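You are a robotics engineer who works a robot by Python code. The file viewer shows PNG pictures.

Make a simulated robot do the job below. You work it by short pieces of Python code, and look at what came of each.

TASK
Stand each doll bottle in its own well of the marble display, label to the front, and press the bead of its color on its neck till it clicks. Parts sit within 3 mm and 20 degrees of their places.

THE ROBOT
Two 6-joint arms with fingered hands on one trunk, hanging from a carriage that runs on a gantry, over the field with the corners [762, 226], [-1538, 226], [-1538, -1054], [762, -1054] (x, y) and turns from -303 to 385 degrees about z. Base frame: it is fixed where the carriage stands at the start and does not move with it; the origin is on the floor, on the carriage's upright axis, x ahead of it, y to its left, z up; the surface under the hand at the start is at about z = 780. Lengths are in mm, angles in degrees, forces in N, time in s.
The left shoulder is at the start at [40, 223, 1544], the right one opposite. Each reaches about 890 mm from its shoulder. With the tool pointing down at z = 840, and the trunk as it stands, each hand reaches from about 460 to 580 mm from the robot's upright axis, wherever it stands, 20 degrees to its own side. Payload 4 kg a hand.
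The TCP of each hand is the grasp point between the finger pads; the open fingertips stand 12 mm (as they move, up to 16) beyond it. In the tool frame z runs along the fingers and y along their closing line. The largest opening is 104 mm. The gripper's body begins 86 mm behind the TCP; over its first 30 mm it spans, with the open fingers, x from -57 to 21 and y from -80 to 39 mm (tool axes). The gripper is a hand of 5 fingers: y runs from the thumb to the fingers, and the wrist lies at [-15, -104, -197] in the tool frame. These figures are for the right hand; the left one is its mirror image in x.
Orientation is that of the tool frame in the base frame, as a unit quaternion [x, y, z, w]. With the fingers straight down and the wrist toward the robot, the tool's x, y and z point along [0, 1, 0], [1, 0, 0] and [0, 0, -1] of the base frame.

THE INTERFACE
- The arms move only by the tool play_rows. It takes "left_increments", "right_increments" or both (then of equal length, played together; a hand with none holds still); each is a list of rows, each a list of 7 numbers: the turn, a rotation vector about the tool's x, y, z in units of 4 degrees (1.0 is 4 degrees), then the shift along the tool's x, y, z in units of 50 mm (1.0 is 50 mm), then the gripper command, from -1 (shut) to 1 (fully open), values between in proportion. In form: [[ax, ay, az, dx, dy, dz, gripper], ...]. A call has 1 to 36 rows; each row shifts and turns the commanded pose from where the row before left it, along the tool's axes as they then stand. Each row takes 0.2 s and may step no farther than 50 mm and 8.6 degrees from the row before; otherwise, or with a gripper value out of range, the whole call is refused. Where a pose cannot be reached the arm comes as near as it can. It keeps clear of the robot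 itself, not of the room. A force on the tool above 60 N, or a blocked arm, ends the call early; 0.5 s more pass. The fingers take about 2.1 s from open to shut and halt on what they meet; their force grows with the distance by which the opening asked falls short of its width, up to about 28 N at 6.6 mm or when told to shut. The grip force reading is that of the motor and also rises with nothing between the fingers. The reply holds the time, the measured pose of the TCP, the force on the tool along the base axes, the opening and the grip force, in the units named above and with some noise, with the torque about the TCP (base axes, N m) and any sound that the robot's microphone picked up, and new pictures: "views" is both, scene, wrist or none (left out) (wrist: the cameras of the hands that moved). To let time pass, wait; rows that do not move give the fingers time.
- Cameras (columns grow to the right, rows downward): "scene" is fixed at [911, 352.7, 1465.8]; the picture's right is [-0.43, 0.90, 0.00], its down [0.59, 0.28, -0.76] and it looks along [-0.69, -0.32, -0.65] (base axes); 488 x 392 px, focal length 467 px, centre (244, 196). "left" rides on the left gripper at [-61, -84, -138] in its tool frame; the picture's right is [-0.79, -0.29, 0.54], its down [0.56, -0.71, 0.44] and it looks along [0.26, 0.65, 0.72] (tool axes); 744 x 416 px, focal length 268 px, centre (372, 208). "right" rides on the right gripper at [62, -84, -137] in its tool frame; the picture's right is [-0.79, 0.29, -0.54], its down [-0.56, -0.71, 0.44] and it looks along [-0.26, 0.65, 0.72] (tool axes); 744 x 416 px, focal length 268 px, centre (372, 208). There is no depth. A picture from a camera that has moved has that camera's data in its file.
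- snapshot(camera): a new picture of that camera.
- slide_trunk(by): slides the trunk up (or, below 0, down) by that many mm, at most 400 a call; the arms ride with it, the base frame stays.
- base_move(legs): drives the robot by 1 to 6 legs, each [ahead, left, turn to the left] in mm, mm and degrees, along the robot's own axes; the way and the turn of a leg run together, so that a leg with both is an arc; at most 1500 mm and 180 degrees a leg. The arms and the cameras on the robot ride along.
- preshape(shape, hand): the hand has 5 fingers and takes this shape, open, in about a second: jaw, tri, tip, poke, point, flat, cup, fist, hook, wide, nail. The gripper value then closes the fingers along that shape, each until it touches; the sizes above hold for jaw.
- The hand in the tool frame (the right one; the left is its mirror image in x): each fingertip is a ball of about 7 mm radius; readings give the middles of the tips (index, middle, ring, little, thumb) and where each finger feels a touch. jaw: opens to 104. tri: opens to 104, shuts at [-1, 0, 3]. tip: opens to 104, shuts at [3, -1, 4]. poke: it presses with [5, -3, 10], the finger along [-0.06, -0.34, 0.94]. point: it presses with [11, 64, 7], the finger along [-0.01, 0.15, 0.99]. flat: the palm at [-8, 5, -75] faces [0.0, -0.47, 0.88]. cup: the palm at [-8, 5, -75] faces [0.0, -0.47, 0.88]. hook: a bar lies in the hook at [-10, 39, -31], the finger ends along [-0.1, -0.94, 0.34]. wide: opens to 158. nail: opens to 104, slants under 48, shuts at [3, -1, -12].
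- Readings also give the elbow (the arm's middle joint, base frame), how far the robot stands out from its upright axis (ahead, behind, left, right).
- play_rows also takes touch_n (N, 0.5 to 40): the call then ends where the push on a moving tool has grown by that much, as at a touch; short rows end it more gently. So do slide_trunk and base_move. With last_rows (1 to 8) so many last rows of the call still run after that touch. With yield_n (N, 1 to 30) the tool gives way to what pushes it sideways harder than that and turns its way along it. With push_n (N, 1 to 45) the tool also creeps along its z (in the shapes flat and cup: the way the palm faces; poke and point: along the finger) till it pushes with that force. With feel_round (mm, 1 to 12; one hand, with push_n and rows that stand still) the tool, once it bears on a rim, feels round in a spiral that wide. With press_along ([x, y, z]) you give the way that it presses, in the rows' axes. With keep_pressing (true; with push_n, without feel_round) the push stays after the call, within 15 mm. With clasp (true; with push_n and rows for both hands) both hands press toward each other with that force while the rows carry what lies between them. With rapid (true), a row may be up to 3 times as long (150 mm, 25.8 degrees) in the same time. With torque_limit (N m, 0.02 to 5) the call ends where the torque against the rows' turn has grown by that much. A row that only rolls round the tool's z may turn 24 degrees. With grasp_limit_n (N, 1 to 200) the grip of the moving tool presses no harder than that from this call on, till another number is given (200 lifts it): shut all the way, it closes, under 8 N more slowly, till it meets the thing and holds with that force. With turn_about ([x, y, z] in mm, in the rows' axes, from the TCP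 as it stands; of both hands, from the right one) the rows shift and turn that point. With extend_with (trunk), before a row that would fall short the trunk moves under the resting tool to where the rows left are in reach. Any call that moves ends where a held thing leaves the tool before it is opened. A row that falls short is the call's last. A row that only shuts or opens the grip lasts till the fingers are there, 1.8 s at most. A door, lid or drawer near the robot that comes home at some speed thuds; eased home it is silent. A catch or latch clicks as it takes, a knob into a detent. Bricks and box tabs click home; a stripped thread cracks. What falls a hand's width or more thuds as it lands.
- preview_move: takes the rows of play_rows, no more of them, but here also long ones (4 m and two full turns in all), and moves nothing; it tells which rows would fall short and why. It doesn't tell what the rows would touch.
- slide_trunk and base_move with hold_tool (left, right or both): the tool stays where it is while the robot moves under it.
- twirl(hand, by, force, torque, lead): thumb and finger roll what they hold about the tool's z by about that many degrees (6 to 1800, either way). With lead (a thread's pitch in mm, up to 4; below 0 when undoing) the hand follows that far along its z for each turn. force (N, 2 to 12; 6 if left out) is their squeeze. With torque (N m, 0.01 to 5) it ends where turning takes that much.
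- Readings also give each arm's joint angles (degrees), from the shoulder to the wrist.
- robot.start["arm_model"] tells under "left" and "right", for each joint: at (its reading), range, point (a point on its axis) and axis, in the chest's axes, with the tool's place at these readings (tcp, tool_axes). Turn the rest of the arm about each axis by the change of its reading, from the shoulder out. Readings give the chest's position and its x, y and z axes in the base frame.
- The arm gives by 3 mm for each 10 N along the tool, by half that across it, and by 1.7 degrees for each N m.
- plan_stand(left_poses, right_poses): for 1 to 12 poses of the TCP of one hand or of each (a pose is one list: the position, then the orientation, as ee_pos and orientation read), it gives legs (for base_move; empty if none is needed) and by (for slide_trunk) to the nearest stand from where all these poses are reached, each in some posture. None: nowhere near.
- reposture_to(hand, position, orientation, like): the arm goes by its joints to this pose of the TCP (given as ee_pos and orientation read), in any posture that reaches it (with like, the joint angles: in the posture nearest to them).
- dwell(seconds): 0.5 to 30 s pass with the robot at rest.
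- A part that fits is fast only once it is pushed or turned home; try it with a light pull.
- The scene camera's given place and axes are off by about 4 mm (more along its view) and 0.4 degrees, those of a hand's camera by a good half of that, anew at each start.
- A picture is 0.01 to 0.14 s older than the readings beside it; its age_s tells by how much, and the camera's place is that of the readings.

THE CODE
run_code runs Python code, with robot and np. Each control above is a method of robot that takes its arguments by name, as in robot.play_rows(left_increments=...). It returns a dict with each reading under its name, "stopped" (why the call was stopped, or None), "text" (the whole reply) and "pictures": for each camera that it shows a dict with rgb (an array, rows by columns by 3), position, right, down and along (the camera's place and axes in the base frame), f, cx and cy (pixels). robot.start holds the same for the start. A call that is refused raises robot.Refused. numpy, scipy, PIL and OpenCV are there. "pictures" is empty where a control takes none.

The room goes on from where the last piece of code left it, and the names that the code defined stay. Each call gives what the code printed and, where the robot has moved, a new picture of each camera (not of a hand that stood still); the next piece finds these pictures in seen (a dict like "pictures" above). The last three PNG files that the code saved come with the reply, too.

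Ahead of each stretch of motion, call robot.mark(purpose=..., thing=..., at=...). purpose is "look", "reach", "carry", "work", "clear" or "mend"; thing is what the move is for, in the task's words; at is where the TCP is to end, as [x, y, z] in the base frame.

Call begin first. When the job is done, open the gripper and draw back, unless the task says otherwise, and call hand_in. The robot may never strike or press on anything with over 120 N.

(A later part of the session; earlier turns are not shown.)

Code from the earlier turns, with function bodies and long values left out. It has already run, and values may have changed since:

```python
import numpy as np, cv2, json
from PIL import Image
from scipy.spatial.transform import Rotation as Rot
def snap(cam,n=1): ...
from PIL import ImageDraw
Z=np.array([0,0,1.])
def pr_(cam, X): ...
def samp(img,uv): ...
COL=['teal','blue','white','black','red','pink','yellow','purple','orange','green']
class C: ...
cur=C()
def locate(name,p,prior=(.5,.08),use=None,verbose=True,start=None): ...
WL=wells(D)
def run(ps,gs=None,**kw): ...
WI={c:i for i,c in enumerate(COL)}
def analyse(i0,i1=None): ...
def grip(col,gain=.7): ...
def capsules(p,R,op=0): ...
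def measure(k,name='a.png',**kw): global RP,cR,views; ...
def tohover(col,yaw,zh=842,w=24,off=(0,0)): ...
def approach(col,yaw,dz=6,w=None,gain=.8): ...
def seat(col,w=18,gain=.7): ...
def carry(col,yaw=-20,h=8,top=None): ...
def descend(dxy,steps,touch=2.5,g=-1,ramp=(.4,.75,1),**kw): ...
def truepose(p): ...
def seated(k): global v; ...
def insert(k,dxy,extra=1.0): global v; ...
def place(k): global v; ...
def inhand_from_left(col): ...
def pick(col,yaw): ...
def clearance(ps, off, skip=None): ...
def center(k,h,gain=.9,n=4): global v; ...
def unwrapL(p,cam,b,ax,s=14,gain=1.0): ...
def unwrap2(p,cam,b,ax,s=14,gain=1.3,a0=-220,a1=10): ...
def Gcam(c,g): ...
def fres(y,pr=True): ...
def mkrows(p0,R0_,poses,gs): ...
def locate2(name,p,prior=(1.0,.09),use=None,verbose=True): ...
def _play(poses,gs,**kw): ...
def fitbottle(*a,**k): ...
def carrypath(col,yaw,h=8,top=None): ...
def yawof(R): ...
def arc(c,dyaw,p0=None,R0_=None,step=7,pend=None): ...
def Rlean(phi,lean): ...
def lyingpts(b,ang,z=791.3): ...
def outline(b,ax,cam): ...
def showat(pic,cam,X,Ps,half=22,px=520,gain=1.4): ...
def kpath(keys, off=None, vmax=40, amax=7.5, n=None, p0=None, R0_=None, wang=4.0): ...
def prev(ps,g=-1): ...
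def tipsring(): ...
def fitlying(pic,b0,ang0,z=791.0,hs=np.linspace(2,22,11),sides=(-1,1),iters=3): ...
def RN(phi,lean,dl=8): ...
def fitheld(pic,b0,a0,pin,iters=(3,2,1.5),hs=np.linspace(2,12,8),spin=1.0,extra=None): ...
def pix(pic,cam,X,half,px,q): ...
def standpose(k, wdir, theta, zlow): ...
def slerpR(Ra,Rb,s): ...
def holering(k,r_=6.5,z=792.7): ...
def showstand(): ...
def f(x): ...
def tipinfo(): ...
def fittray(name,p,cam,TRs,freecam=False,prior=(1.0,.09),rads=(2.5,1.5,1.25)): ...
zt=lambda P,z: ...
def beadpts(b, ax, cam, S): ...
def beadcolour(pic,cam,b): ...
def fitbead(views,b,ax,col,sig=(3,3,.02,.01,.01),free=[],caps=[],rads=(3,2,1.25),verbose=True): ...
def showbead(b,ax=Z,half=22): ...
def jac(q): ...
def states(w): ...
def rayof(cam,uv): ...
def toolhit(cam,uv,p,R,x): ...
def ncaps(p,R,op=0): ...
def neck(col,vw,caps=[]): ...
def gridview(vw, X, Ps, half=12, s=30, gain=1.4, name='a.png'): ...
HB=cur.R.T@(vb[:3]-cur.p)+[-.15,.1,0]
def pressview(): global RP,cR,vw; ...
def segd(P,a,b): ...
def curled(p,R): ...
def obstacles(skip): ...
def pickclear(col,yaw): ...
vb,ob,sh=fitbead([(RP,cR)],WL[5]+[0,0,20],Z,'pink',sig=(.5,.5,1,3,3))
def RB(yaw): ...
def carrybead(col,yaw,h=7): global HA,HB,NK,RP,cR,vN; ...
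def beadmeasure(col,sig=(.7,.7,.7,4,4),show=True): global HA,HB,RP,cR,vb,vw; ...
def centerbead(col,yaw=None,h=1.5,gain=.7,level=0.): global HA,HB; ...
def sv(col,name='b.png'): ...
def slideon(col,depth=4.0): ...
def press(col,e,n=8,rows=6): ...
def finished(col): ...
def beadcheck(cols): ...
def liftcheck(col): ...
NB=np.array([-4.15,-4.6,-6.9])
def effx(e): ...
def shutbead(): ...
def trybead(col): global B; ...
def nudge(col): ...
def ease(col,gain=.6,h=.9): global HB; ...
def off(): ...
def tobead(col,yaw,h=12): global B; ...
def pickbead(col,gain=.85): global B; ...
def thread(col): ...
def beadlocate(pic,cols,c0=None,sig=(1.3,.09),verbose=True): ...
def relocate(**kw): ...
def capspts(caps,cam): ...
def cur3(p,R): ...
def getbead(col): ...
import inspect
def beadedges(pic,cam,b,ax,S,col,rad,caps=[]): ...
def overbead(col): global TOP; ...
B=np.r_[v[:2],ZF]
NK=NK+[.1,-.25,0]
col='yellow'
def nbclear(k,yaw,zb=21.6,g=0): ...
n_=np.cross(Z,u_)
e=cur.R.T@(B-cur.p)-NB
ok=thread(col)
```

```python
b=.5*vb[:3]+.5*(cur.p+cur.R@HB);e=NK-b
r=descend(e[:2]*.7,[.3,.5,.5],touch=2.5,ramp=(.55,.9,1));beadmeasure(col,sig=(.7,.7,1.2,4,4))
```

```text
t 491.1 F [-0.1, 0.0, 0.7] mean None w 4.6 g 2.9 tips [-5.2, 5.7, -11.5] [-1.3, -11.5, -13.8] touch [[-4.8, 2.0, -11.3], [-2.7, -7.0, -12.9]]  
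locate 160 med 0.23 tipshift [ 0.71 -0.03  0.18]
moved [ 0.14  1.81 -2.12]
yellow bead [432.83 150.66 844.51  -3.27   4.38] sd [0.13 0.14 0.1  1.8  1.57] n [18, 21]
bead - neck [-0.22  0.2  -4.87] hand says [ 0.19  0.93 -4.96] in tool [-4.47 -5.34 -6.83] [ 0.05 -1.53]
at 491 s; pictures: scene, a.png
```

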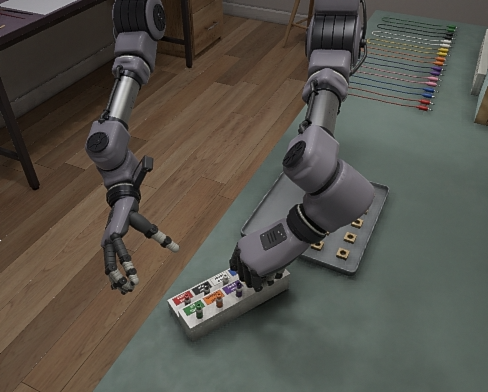

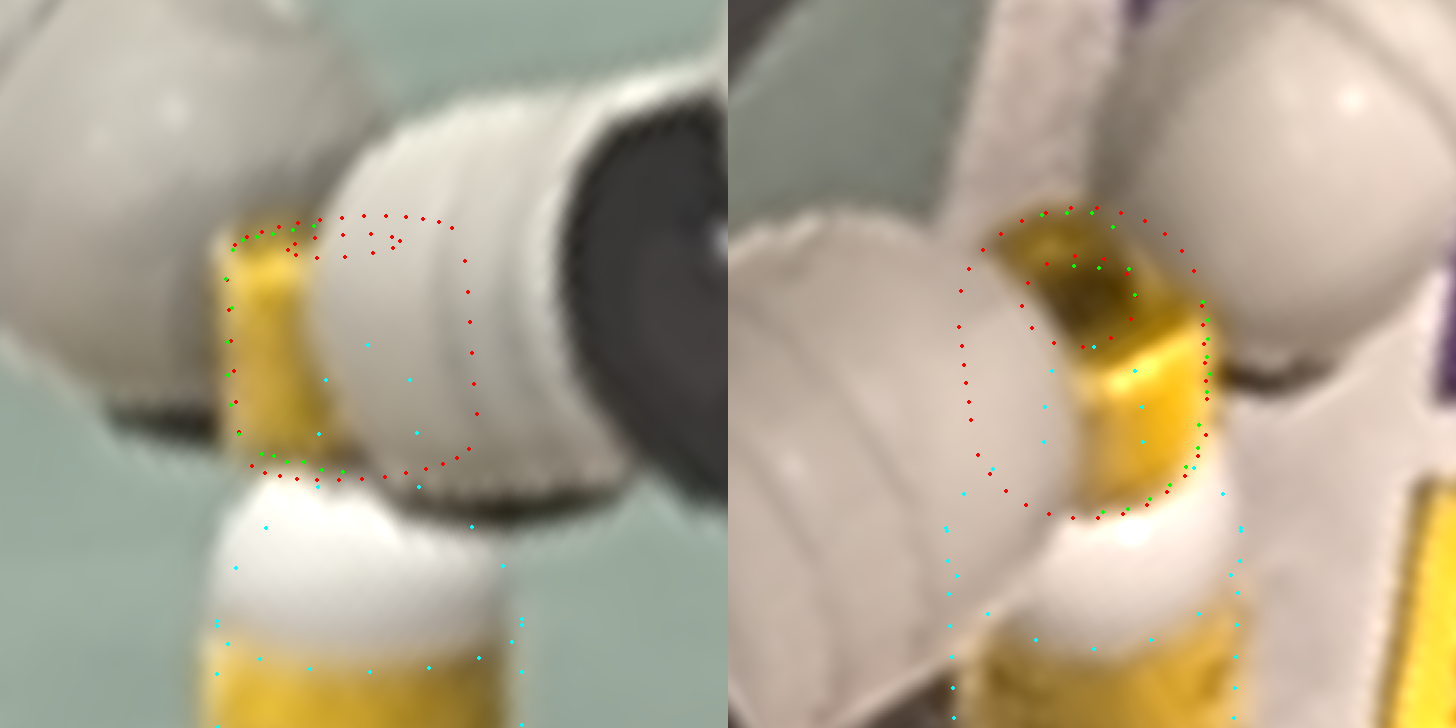

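```python
ok,e=overbead(col); print(ok,e)
if ok: print(press(col,e))
```

```text
t 494.5 F [0.5, 0.2, -0.4] mean None w 0.0 g 5.1 tips [-5.9, 3.1, -12.8] [-0.1, -8.4, -13.4] touch []  
locate 162 med 0.22 tipshift [-0.26  0.69  0.4 ]
press point - aim [ 0.91 -1.2   3.65] tool [ 0.04  1.75 -3.53]
bead - neck [ 0.01 -0.52 -4.48] tilt [-1.37  2.  ]
True [ 0.91 -1.2   3.65]
t 495.8 F [-0.9, -0.2, 6.5] mean [-0.8, -0.24, 7.39] w 0.0 g 4.9 tips [-5.9, 3.1, -12.8] [-1.3, -6.9, -14.0] touch [[-4.3, -4.6, -7.8]]  ['heard: snap']
locate 161 med 0.21 tipshift [ 0.02 -0.42 -0.44]
moved [ 0.87  1.73 -6.26]
index [-5.9, 3.1, -12.8] [434.7 144.9 857.5]
thumb [-1.3, -6.9, -14.0] [432.6 155.7 858. ]
touch4 [-4.3, -4.6, -7.8] [431.8 151.8 852. ]
True
at 496 s; pictures: scene, left, a.png
```

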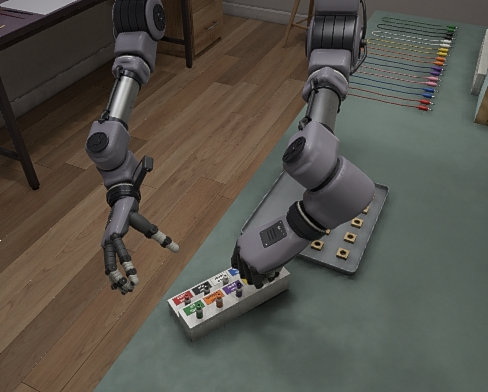

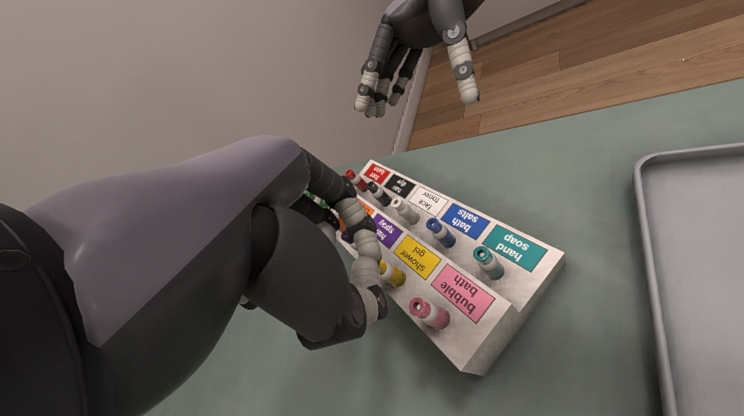

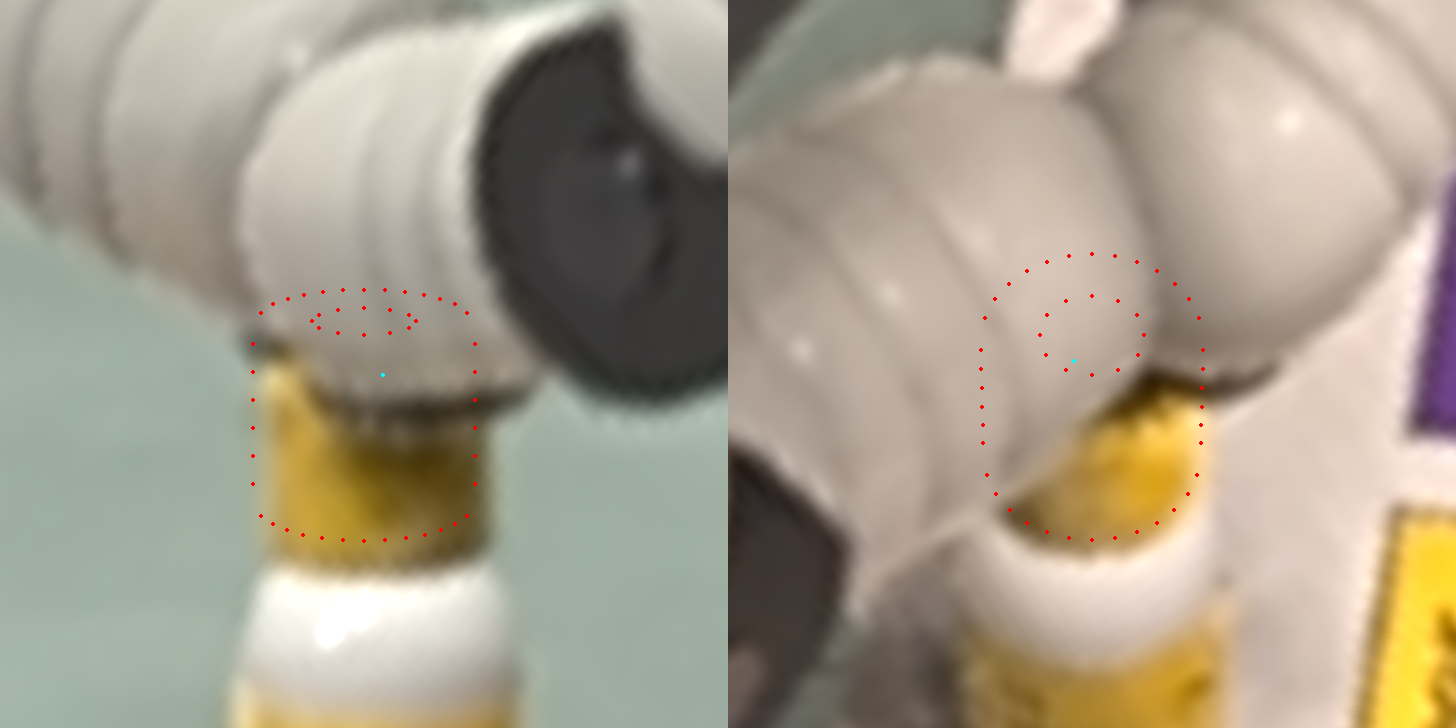

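```python
finished('yellow')
RP=snap('right',25);cR=locate('right',RP,verbose=False)
for c_ in COL:
    d=cR[0]-WL[WI[c_]];print(c_,'view az',round(np.degrees(np.arctan2(d[1],d[0])),1),'dist',round(np.linalg.norm(d)),'px/mm',round(268/((-d)@cR[1][:,2] if cR[1].shape==(3,3) else 1),2))
im=Image.fromarray(np.clip(RP['rgb'],0,255).astype(np.uint8));im.resize((1488,832),Image.BICUBIC).save('b.png')
```

```text
teal view az -94.4 dist 275 px/mm 1.59
blue view az -102.8 dist 263 px/mm 1.44
white view az -112.1 dist 255 px/mm 1.31
black view az -121.9 dist 253 px/mm 1.2
red view az -131.6 dist 256 px/mm 1.11
pink view az -98.1 dist 303 px/mm 1.42
yellow view az -105.5 dist 291 px/mm 1.29
purple view az -113.5 dist 284 px/mm 1.19
orange view az -121.7 dist 282 px/mm 1.1
green view az -129.9 dist 285 px/mm 1.02
at 496 s; pictures: b.png
```

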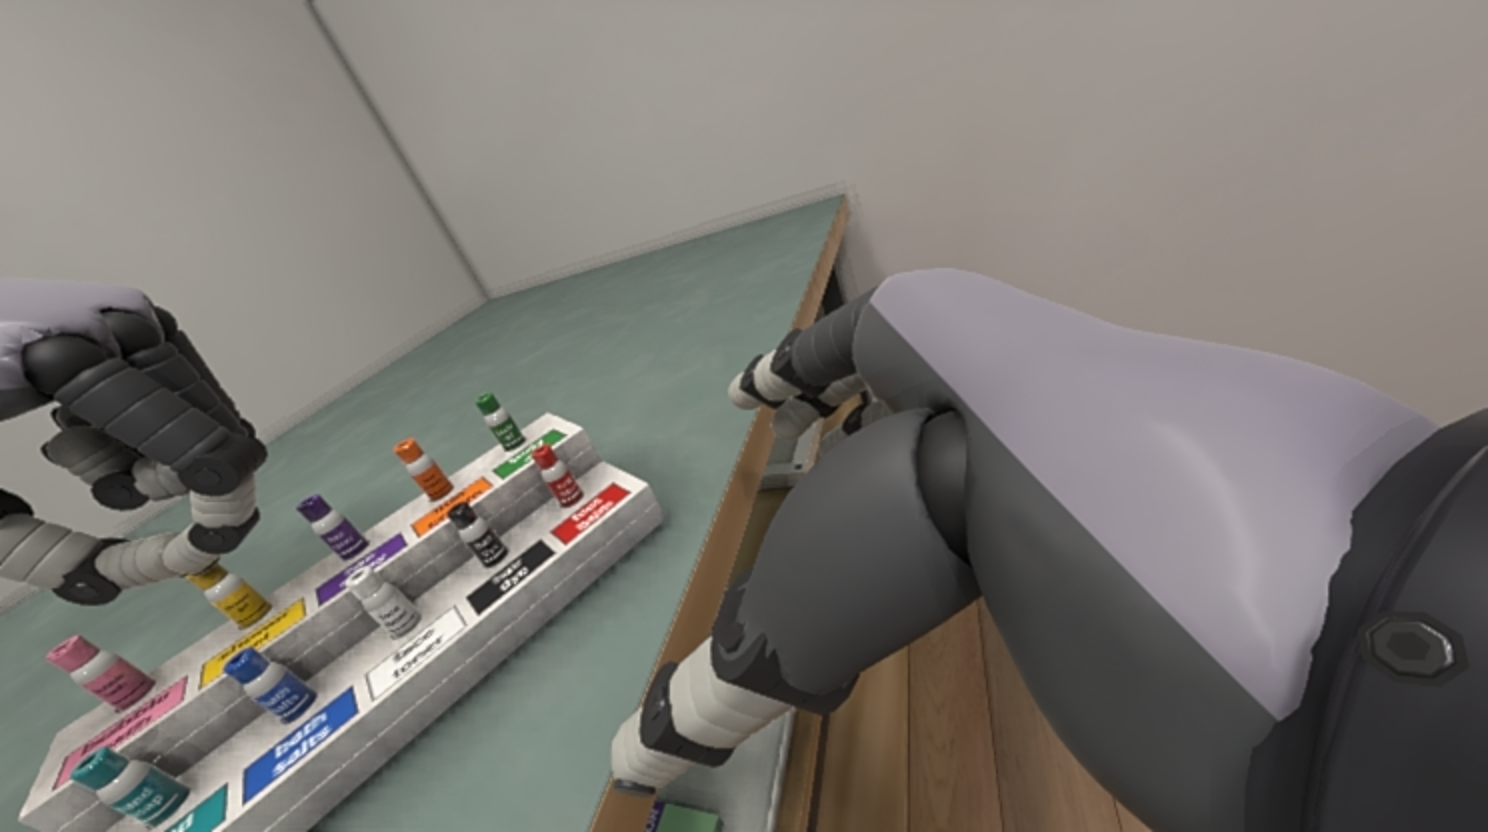

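```python
from scipy import ndimage as ndi
def rect(RP,cR,c_,s=24,half=10,z0=-3,z1=30):
    w=WL[WI[c_]];d=cR[0]-w;d[2]=0;d/=np.linalg.norm(d);e=np.cross(Z,d)
    xs=np.arange(-half,half,1/s);zs=np.arange(z1,z0,-1/s)
    X=w+xs[None,:,None]*e+zs[:,None,None]*Z
    uv=pr_(cR,X);img=RP['rgb']
    out=np.stack([ndi.map_coordinates(img[...,k],[uv[...,1]-OFFPX,uv[...,0]-OFFPX],order=3) for k in range(3)],-1)
    return out,xs,zs
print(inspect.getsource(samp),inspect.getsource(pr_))
OFFPX=0.5
ims=[]
for c_ in ['green','red','orange']:
    o,xs,zs=rect(RP,cR,c_)
    im=Image.fromarray(np.clip(o*1.4,0,255).astype(np.uint8));dr=ImageDraw.Draw(im)
    for x in range(-8,9): dr.line([((x+10)*24,0),((x+10)*24,12 if x else 30)],fill=(255,0,0));dr.line([((x+10)*24,780),((x+10)*24,792)],fill=(255,0,0))
    ims.append(np.array(im))
Image.fromarray(np.hstack(ims)).save('b.png')
```

```text
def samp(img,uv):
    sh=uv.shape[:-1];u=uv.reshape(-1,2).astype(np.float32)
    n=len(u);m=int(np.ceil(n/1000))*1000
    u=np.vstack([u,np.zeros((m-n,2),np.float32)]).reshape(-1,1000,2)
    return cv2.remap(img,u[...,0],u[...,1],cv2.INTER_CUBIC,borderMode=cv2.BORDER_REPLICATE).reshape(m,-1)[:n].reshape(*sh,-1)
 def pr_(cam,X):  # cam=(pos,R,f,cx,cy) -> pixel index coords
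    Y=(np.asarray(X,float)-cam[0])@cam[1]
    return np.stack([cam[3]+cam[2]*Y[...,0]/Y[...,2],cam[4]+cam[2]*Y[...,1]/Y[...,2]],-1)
at 496 s; pictures: b.png
```

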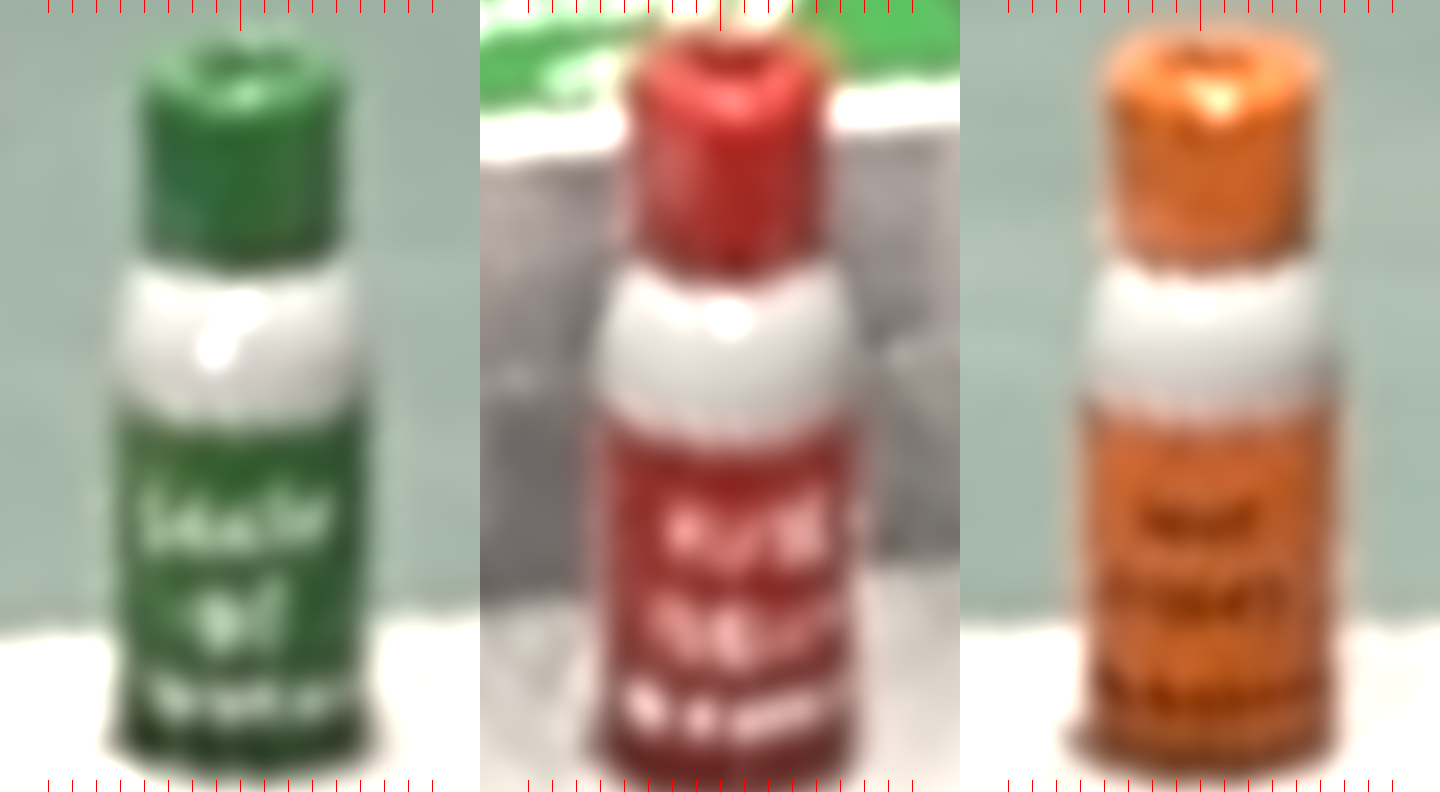

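```python
OFFPX=0
def sheet(cols,name):
    ims=[]
    for c_ in cols:
        o,xs,zs=rect(RP,cR,c_,half=8,z0=-4,z1=16)
        im=Image.fromarray(np.clip(o*1.4,0,255).astype(np.uint8));dr=ImageDraw.Draw(im)
        d=cR[0]-WL[WI[c_]];az=np.degrees(np.arctan2(d[1],d[0]))
        for da,cc in ((0,(255,0,0)),(-20,(0,0,255)),(20,(0,0,255))):
            x=5.5*np.sin(np.radians(-120.7+da-az));dr.line([((x+8)*24,0),((x+8)*24,90)],fill=cc,width=2);dr.line([((x+8)*24,450),((x+8)*24,480)],fill=cc,width=2)
        ims.append(np.array(im))
    Image.fromarray(np.vstack([np.hstack(ims[:5]),np.hstack(ims[5:])])).save(name)
sheet(COL[5:]+COL[:5],'b.png')
```

```text
at 496 s; pictures: b.png
```

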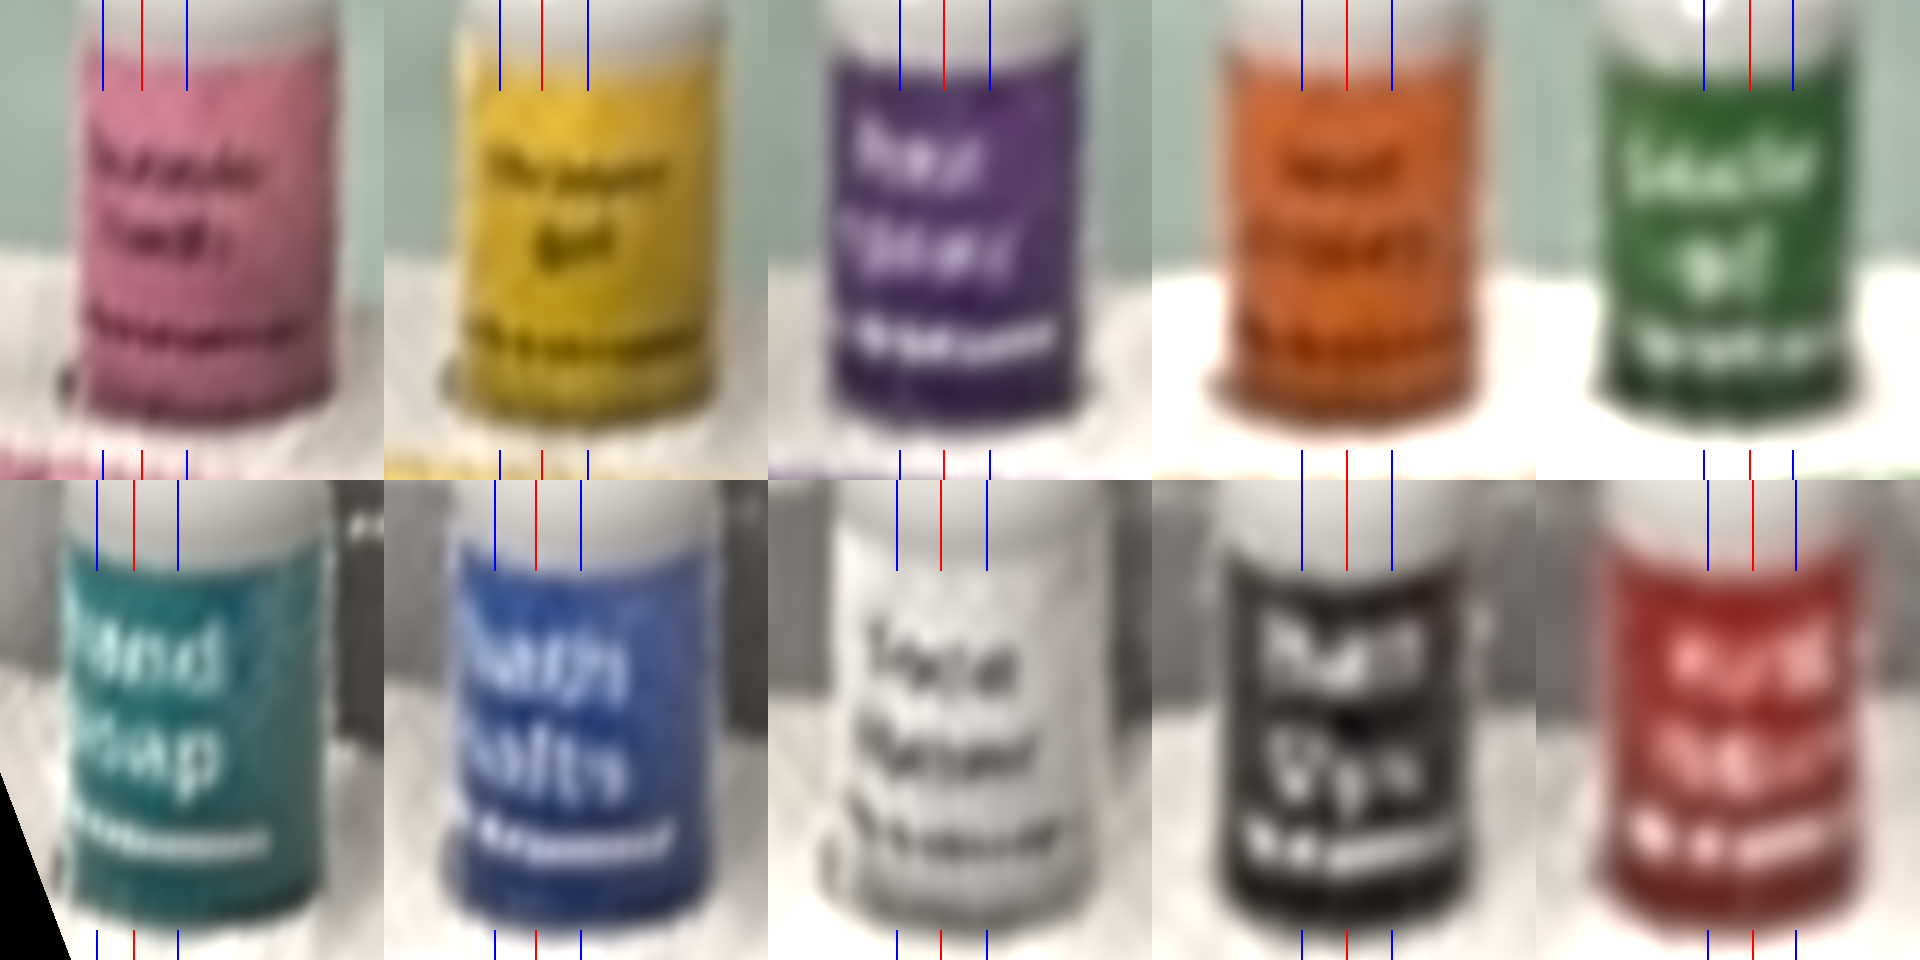

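```python
r_=cur.r
Rr=Rot.from_quat(r_['right_orientation']).as_matrix();pr0=np.array(r_['right_ee_pos'])
T=pr0+np.array(r_['right_fingertips'])@Rr.T;print(T.round())
print('to bottles',min(np.linalg.norm(T-(WL[k]+[0,0,12]),axis=1).min() for k in range(10)),'in front of front row',((WL[0]-T)@n_).round())
c0=cur.p+cur.R@NB
keys=[(c0+[0,0,16],cur.R),(c0+[-8,4,52],cur.R),(c0+[-50,25,100],cur.R),(c0+[-110,50,125],cur.R)]
ps=kpath(keys,off=NB,vmax=24);print(len(ps),[ (p+R@NB-c0).round().tolist() for p,R in ps]);print(prev(ps))
```

```text
[[527. -37. 835.]
 [531. -47. 817.]
 [531. -63. 801.]
 [525. -90. 789.]
 [413. -30. 806.]]
to bottles 96.01238890010197 in front of front row [ 70.  78.  91. 117. 123.]
12 [[0.0, 0.0, 4.0], [0.0, 0.0, 14.0], [-1.0, 1.0, 30.0], [-7.0, 3.0, 49.0], [-17.0, 8.0, 68.0], [-31.0, 16.0, 85.0], [-48.0, 24.0, 99.0], [-66.0, 32.0, 110.0], [-83.0, 39.0, 117.0], [-97.0, 45.0, 122.0], [-107.0, 49.0, 124.0], [-110.0, 50.0, 125.0]]
every row is in reach
at 496 s; pictures: scene
```

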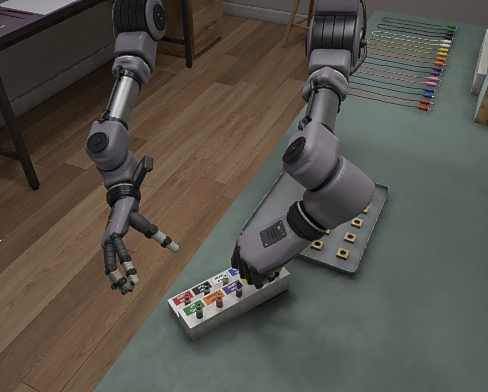

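```python
robot.mark(purpose='clear',thing='the marble display with the bottles',at=ps[-1][0].tolist())
r=run(ps,[-1]*3+[1]*(len(ps)-3),grasp_limit_n=200)
print(r['heard'],r['left_grip_width'])
beadcheck(COL)
RP=snap('right',12);cR=locate('right',RP,verbose=False)
ims=[np.clip(rect(RP,cR,c_,s=14,half=10,z0=-5,z1=32)[0]*1.3,0,255).astype(np.uint8) for c_ in COL[5:]+COL[:5]]
Image.fromarray(np.vstack([np.hstack(ims[:5]),np.hstack(ims[5:])])).save('b.png')
S_=snap('scene',6);Image.fromarray(np.clip(S_['rgb'][130:360,140:420],0,255).astype(np.uint8)).resize((1120,920),Image.BICUBIC).save('a.png')
```

```text
t 498.7 F [-0.2, 0.0, -0.4] mean [-0.54, -0.09, 0.0] w 103.1 g 0.0 tips [-10.3, 56.7, 3.3] [-0.5, -59.1, 1.6] touch []  
Traceback (most recent call last):
  File "code102", line 10, in locate2
    img=p['rgb'].astype(np.float32);c0=Gcam(camadj(cam0(p),Y[:6]),Y[6:]);P=model(D,TR)[0];sig=np.repeat(prior,3)
                                                                           ~~~~~^^^^^^
  File "code23", line 21, in model
    a=dispmodel(D);b=traymodel(TR)
  File "code22", line 45, in dispmodel
    o.append(circ(w,d[7],16));o.append(rect(w-d[10]*ey,d[8],d[9],ex,ey,4))
                                       ~~~~^^^^^^^^^^^^^^^^^^^^^^^^^^^^^^
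  File "code244", line 3, in rect
    w=WL[WI[c_]];d=cR[0]-w;d[2]=0;d/=np.linalg.norm(d);e=np.cross(Z,d)
         ~~^^^^
KeyError: np.float64(16.824923521247523)
at 499 s; pictures: scene, left
```

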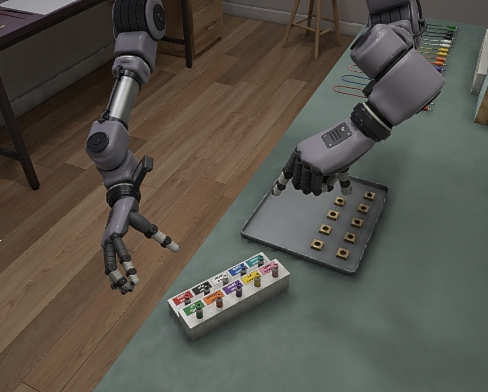

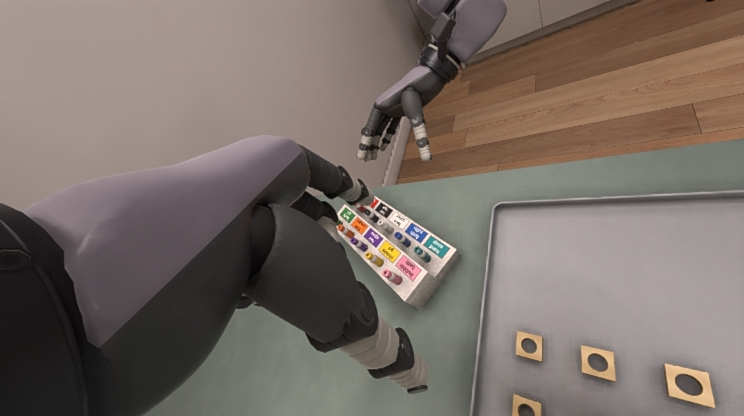

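```python
import linecache,re
rectview=rect
src=''.join(linecache.getlines('code22'))
m=re.search(r'^def rect\(.*?(?=^\S)',src,re.S|re.M);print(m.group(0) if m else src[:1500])
exec(m.group(0),globals())
beadcheck(COL)
RP=snap('right',12);cR=locate('right',RP,verbose=False)
ims=[np.clip(rectview(RP,cR,c_,s=14,half=10,z0=-5,z1=32)[0]*1.3,0,255).astype(np.uint8) for c_ in COL[5:]+COL[:5]]
Image.fromarray(np.vstack([np.hstack(ims[:5]),np.hstack(ims[5:])])).save('b.png')
S_=snap('scene',6);Image.fromarray(np.clip(S_['rgb'][130:360,140:420],0,255).astype(np.uint8)).resize((1120,920),Image.BICUBIC).save('a.png')
```

```text
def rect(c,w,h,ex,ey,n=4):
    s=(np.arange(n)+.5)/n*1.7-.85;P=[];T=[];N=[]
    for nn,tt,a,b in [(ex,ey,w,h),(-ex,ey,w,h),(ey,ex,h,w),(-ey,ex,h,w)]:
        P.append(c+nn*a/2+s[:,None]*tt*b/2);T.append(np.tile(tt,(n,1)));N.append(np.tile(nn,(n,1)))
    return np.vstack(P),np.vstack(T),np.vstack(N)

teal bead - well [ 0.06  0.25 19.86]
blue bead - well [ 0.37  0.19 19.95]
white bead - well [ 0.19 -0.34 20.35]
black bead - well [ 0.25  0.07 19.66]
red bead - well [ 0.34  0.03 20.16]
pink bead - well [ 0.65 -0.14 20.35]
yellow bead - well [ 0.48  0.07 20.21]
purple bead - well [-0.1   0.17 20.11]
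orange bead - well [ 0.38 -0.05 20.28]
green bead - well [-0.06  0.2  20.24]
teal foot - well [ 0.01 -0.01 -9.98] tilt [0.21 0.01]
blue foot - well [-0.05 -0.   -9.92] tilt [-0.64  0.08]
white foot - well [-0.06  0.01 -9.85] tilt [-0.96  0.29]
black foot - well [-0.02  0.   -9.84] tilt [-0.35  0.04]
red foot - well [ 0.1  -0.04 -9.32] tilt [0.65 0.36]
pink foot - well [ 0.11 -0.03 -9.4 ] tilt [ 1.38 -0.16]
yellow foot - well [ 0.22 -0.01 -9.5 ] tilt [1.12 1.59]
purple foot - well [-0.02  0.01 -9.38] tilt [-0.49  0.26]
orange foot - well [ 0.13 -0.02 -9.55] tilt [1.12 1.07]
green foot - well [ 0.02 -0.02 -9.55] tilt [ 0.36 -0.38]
at 499 s; pictures: c.png, b.png, a.png
```

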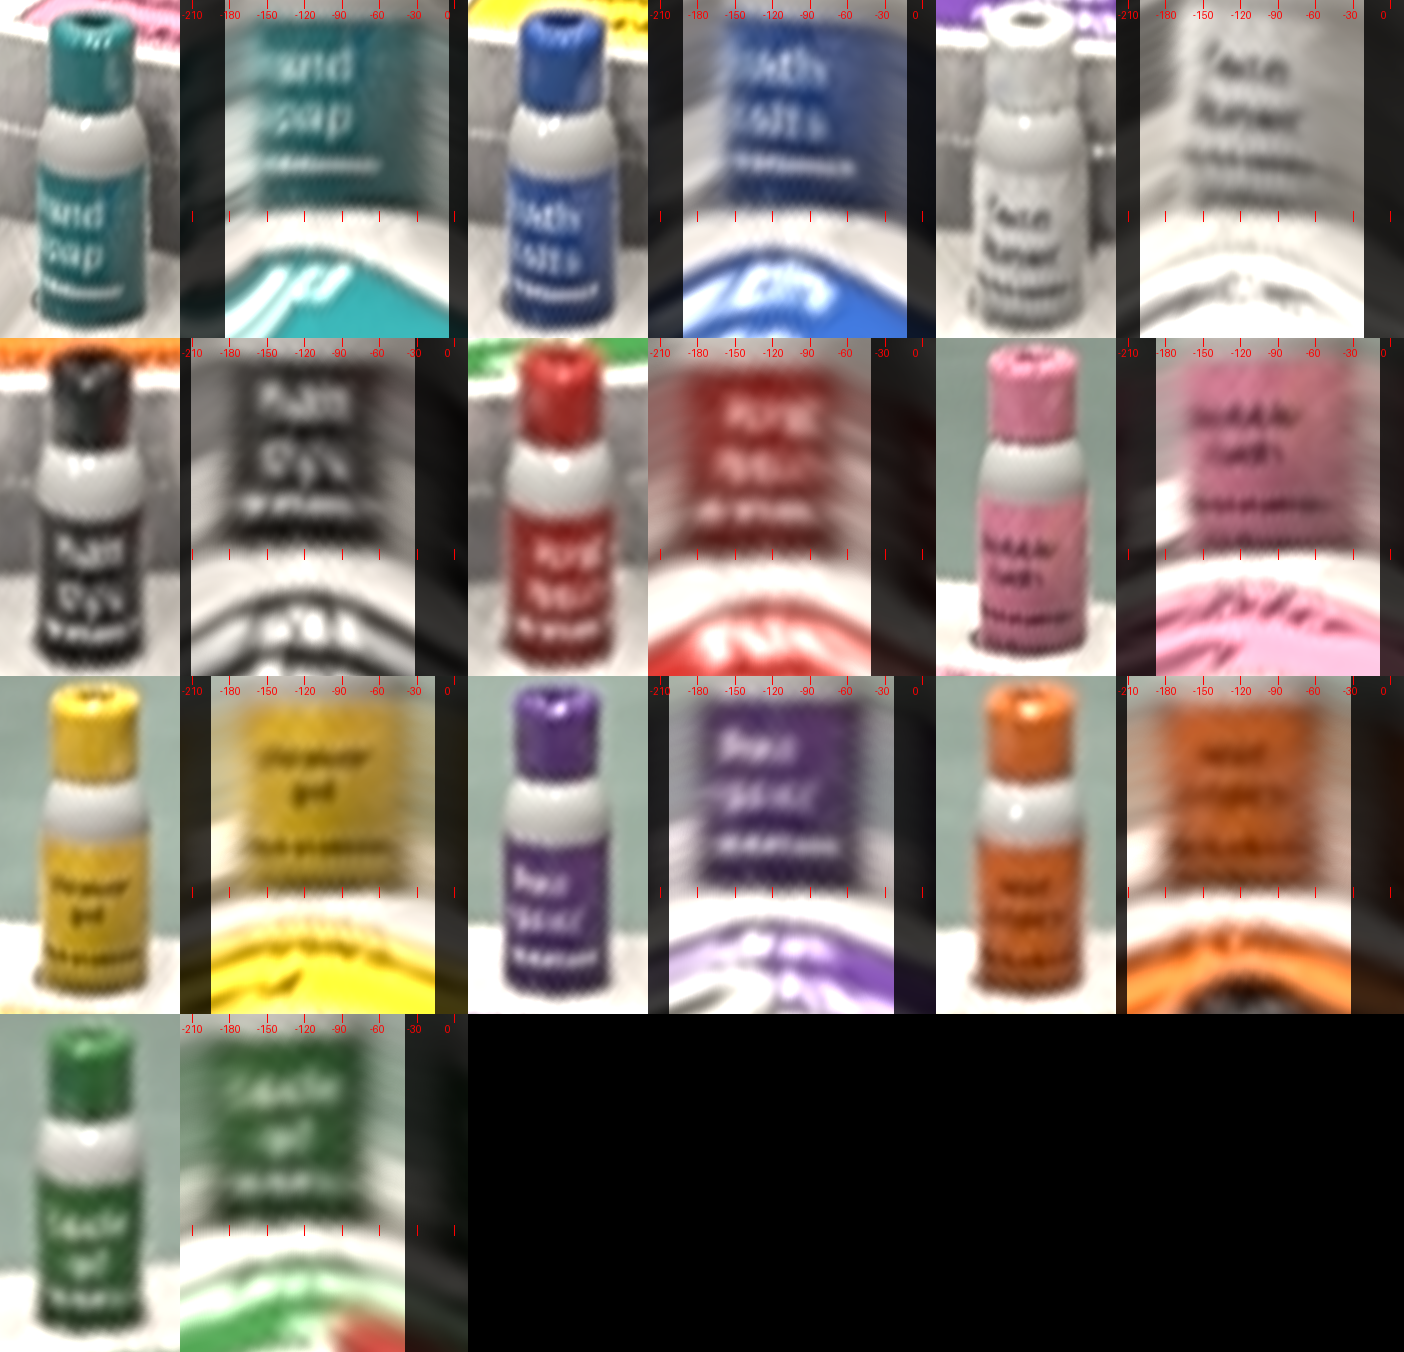

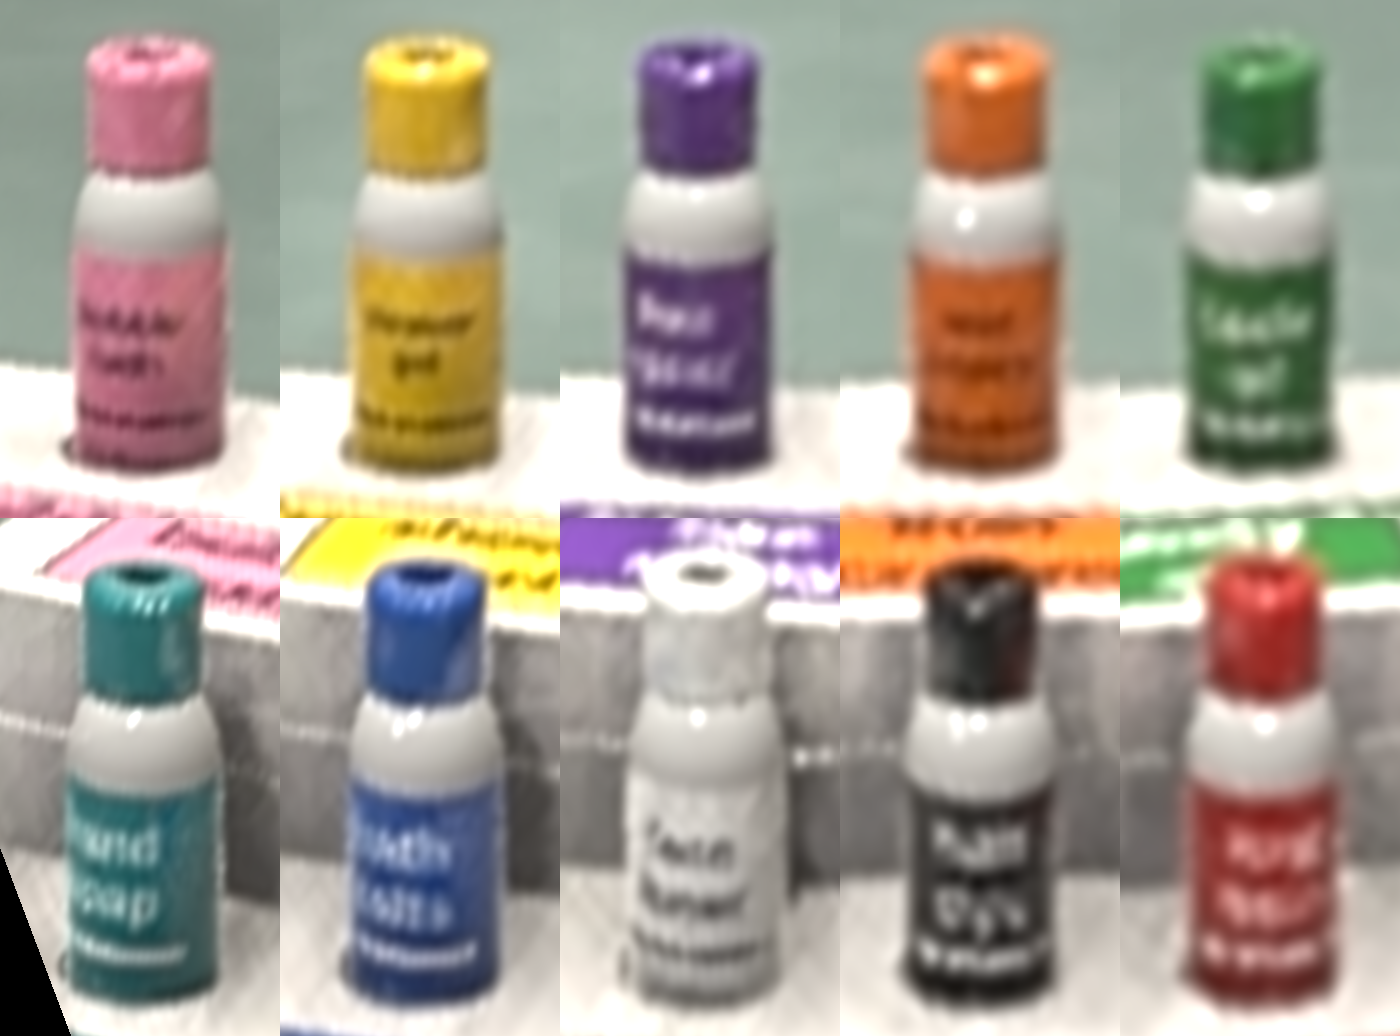

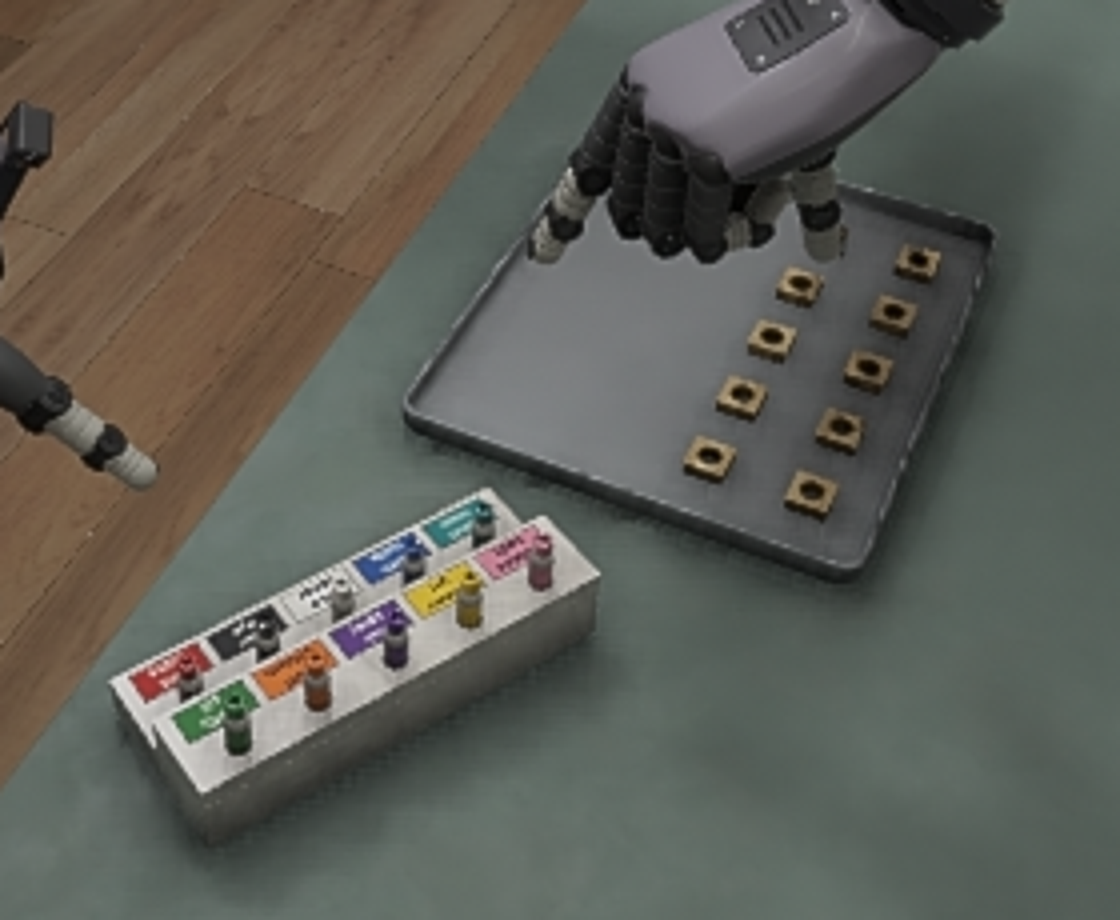

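Request:
hand_in()

```text
Handed in.
```

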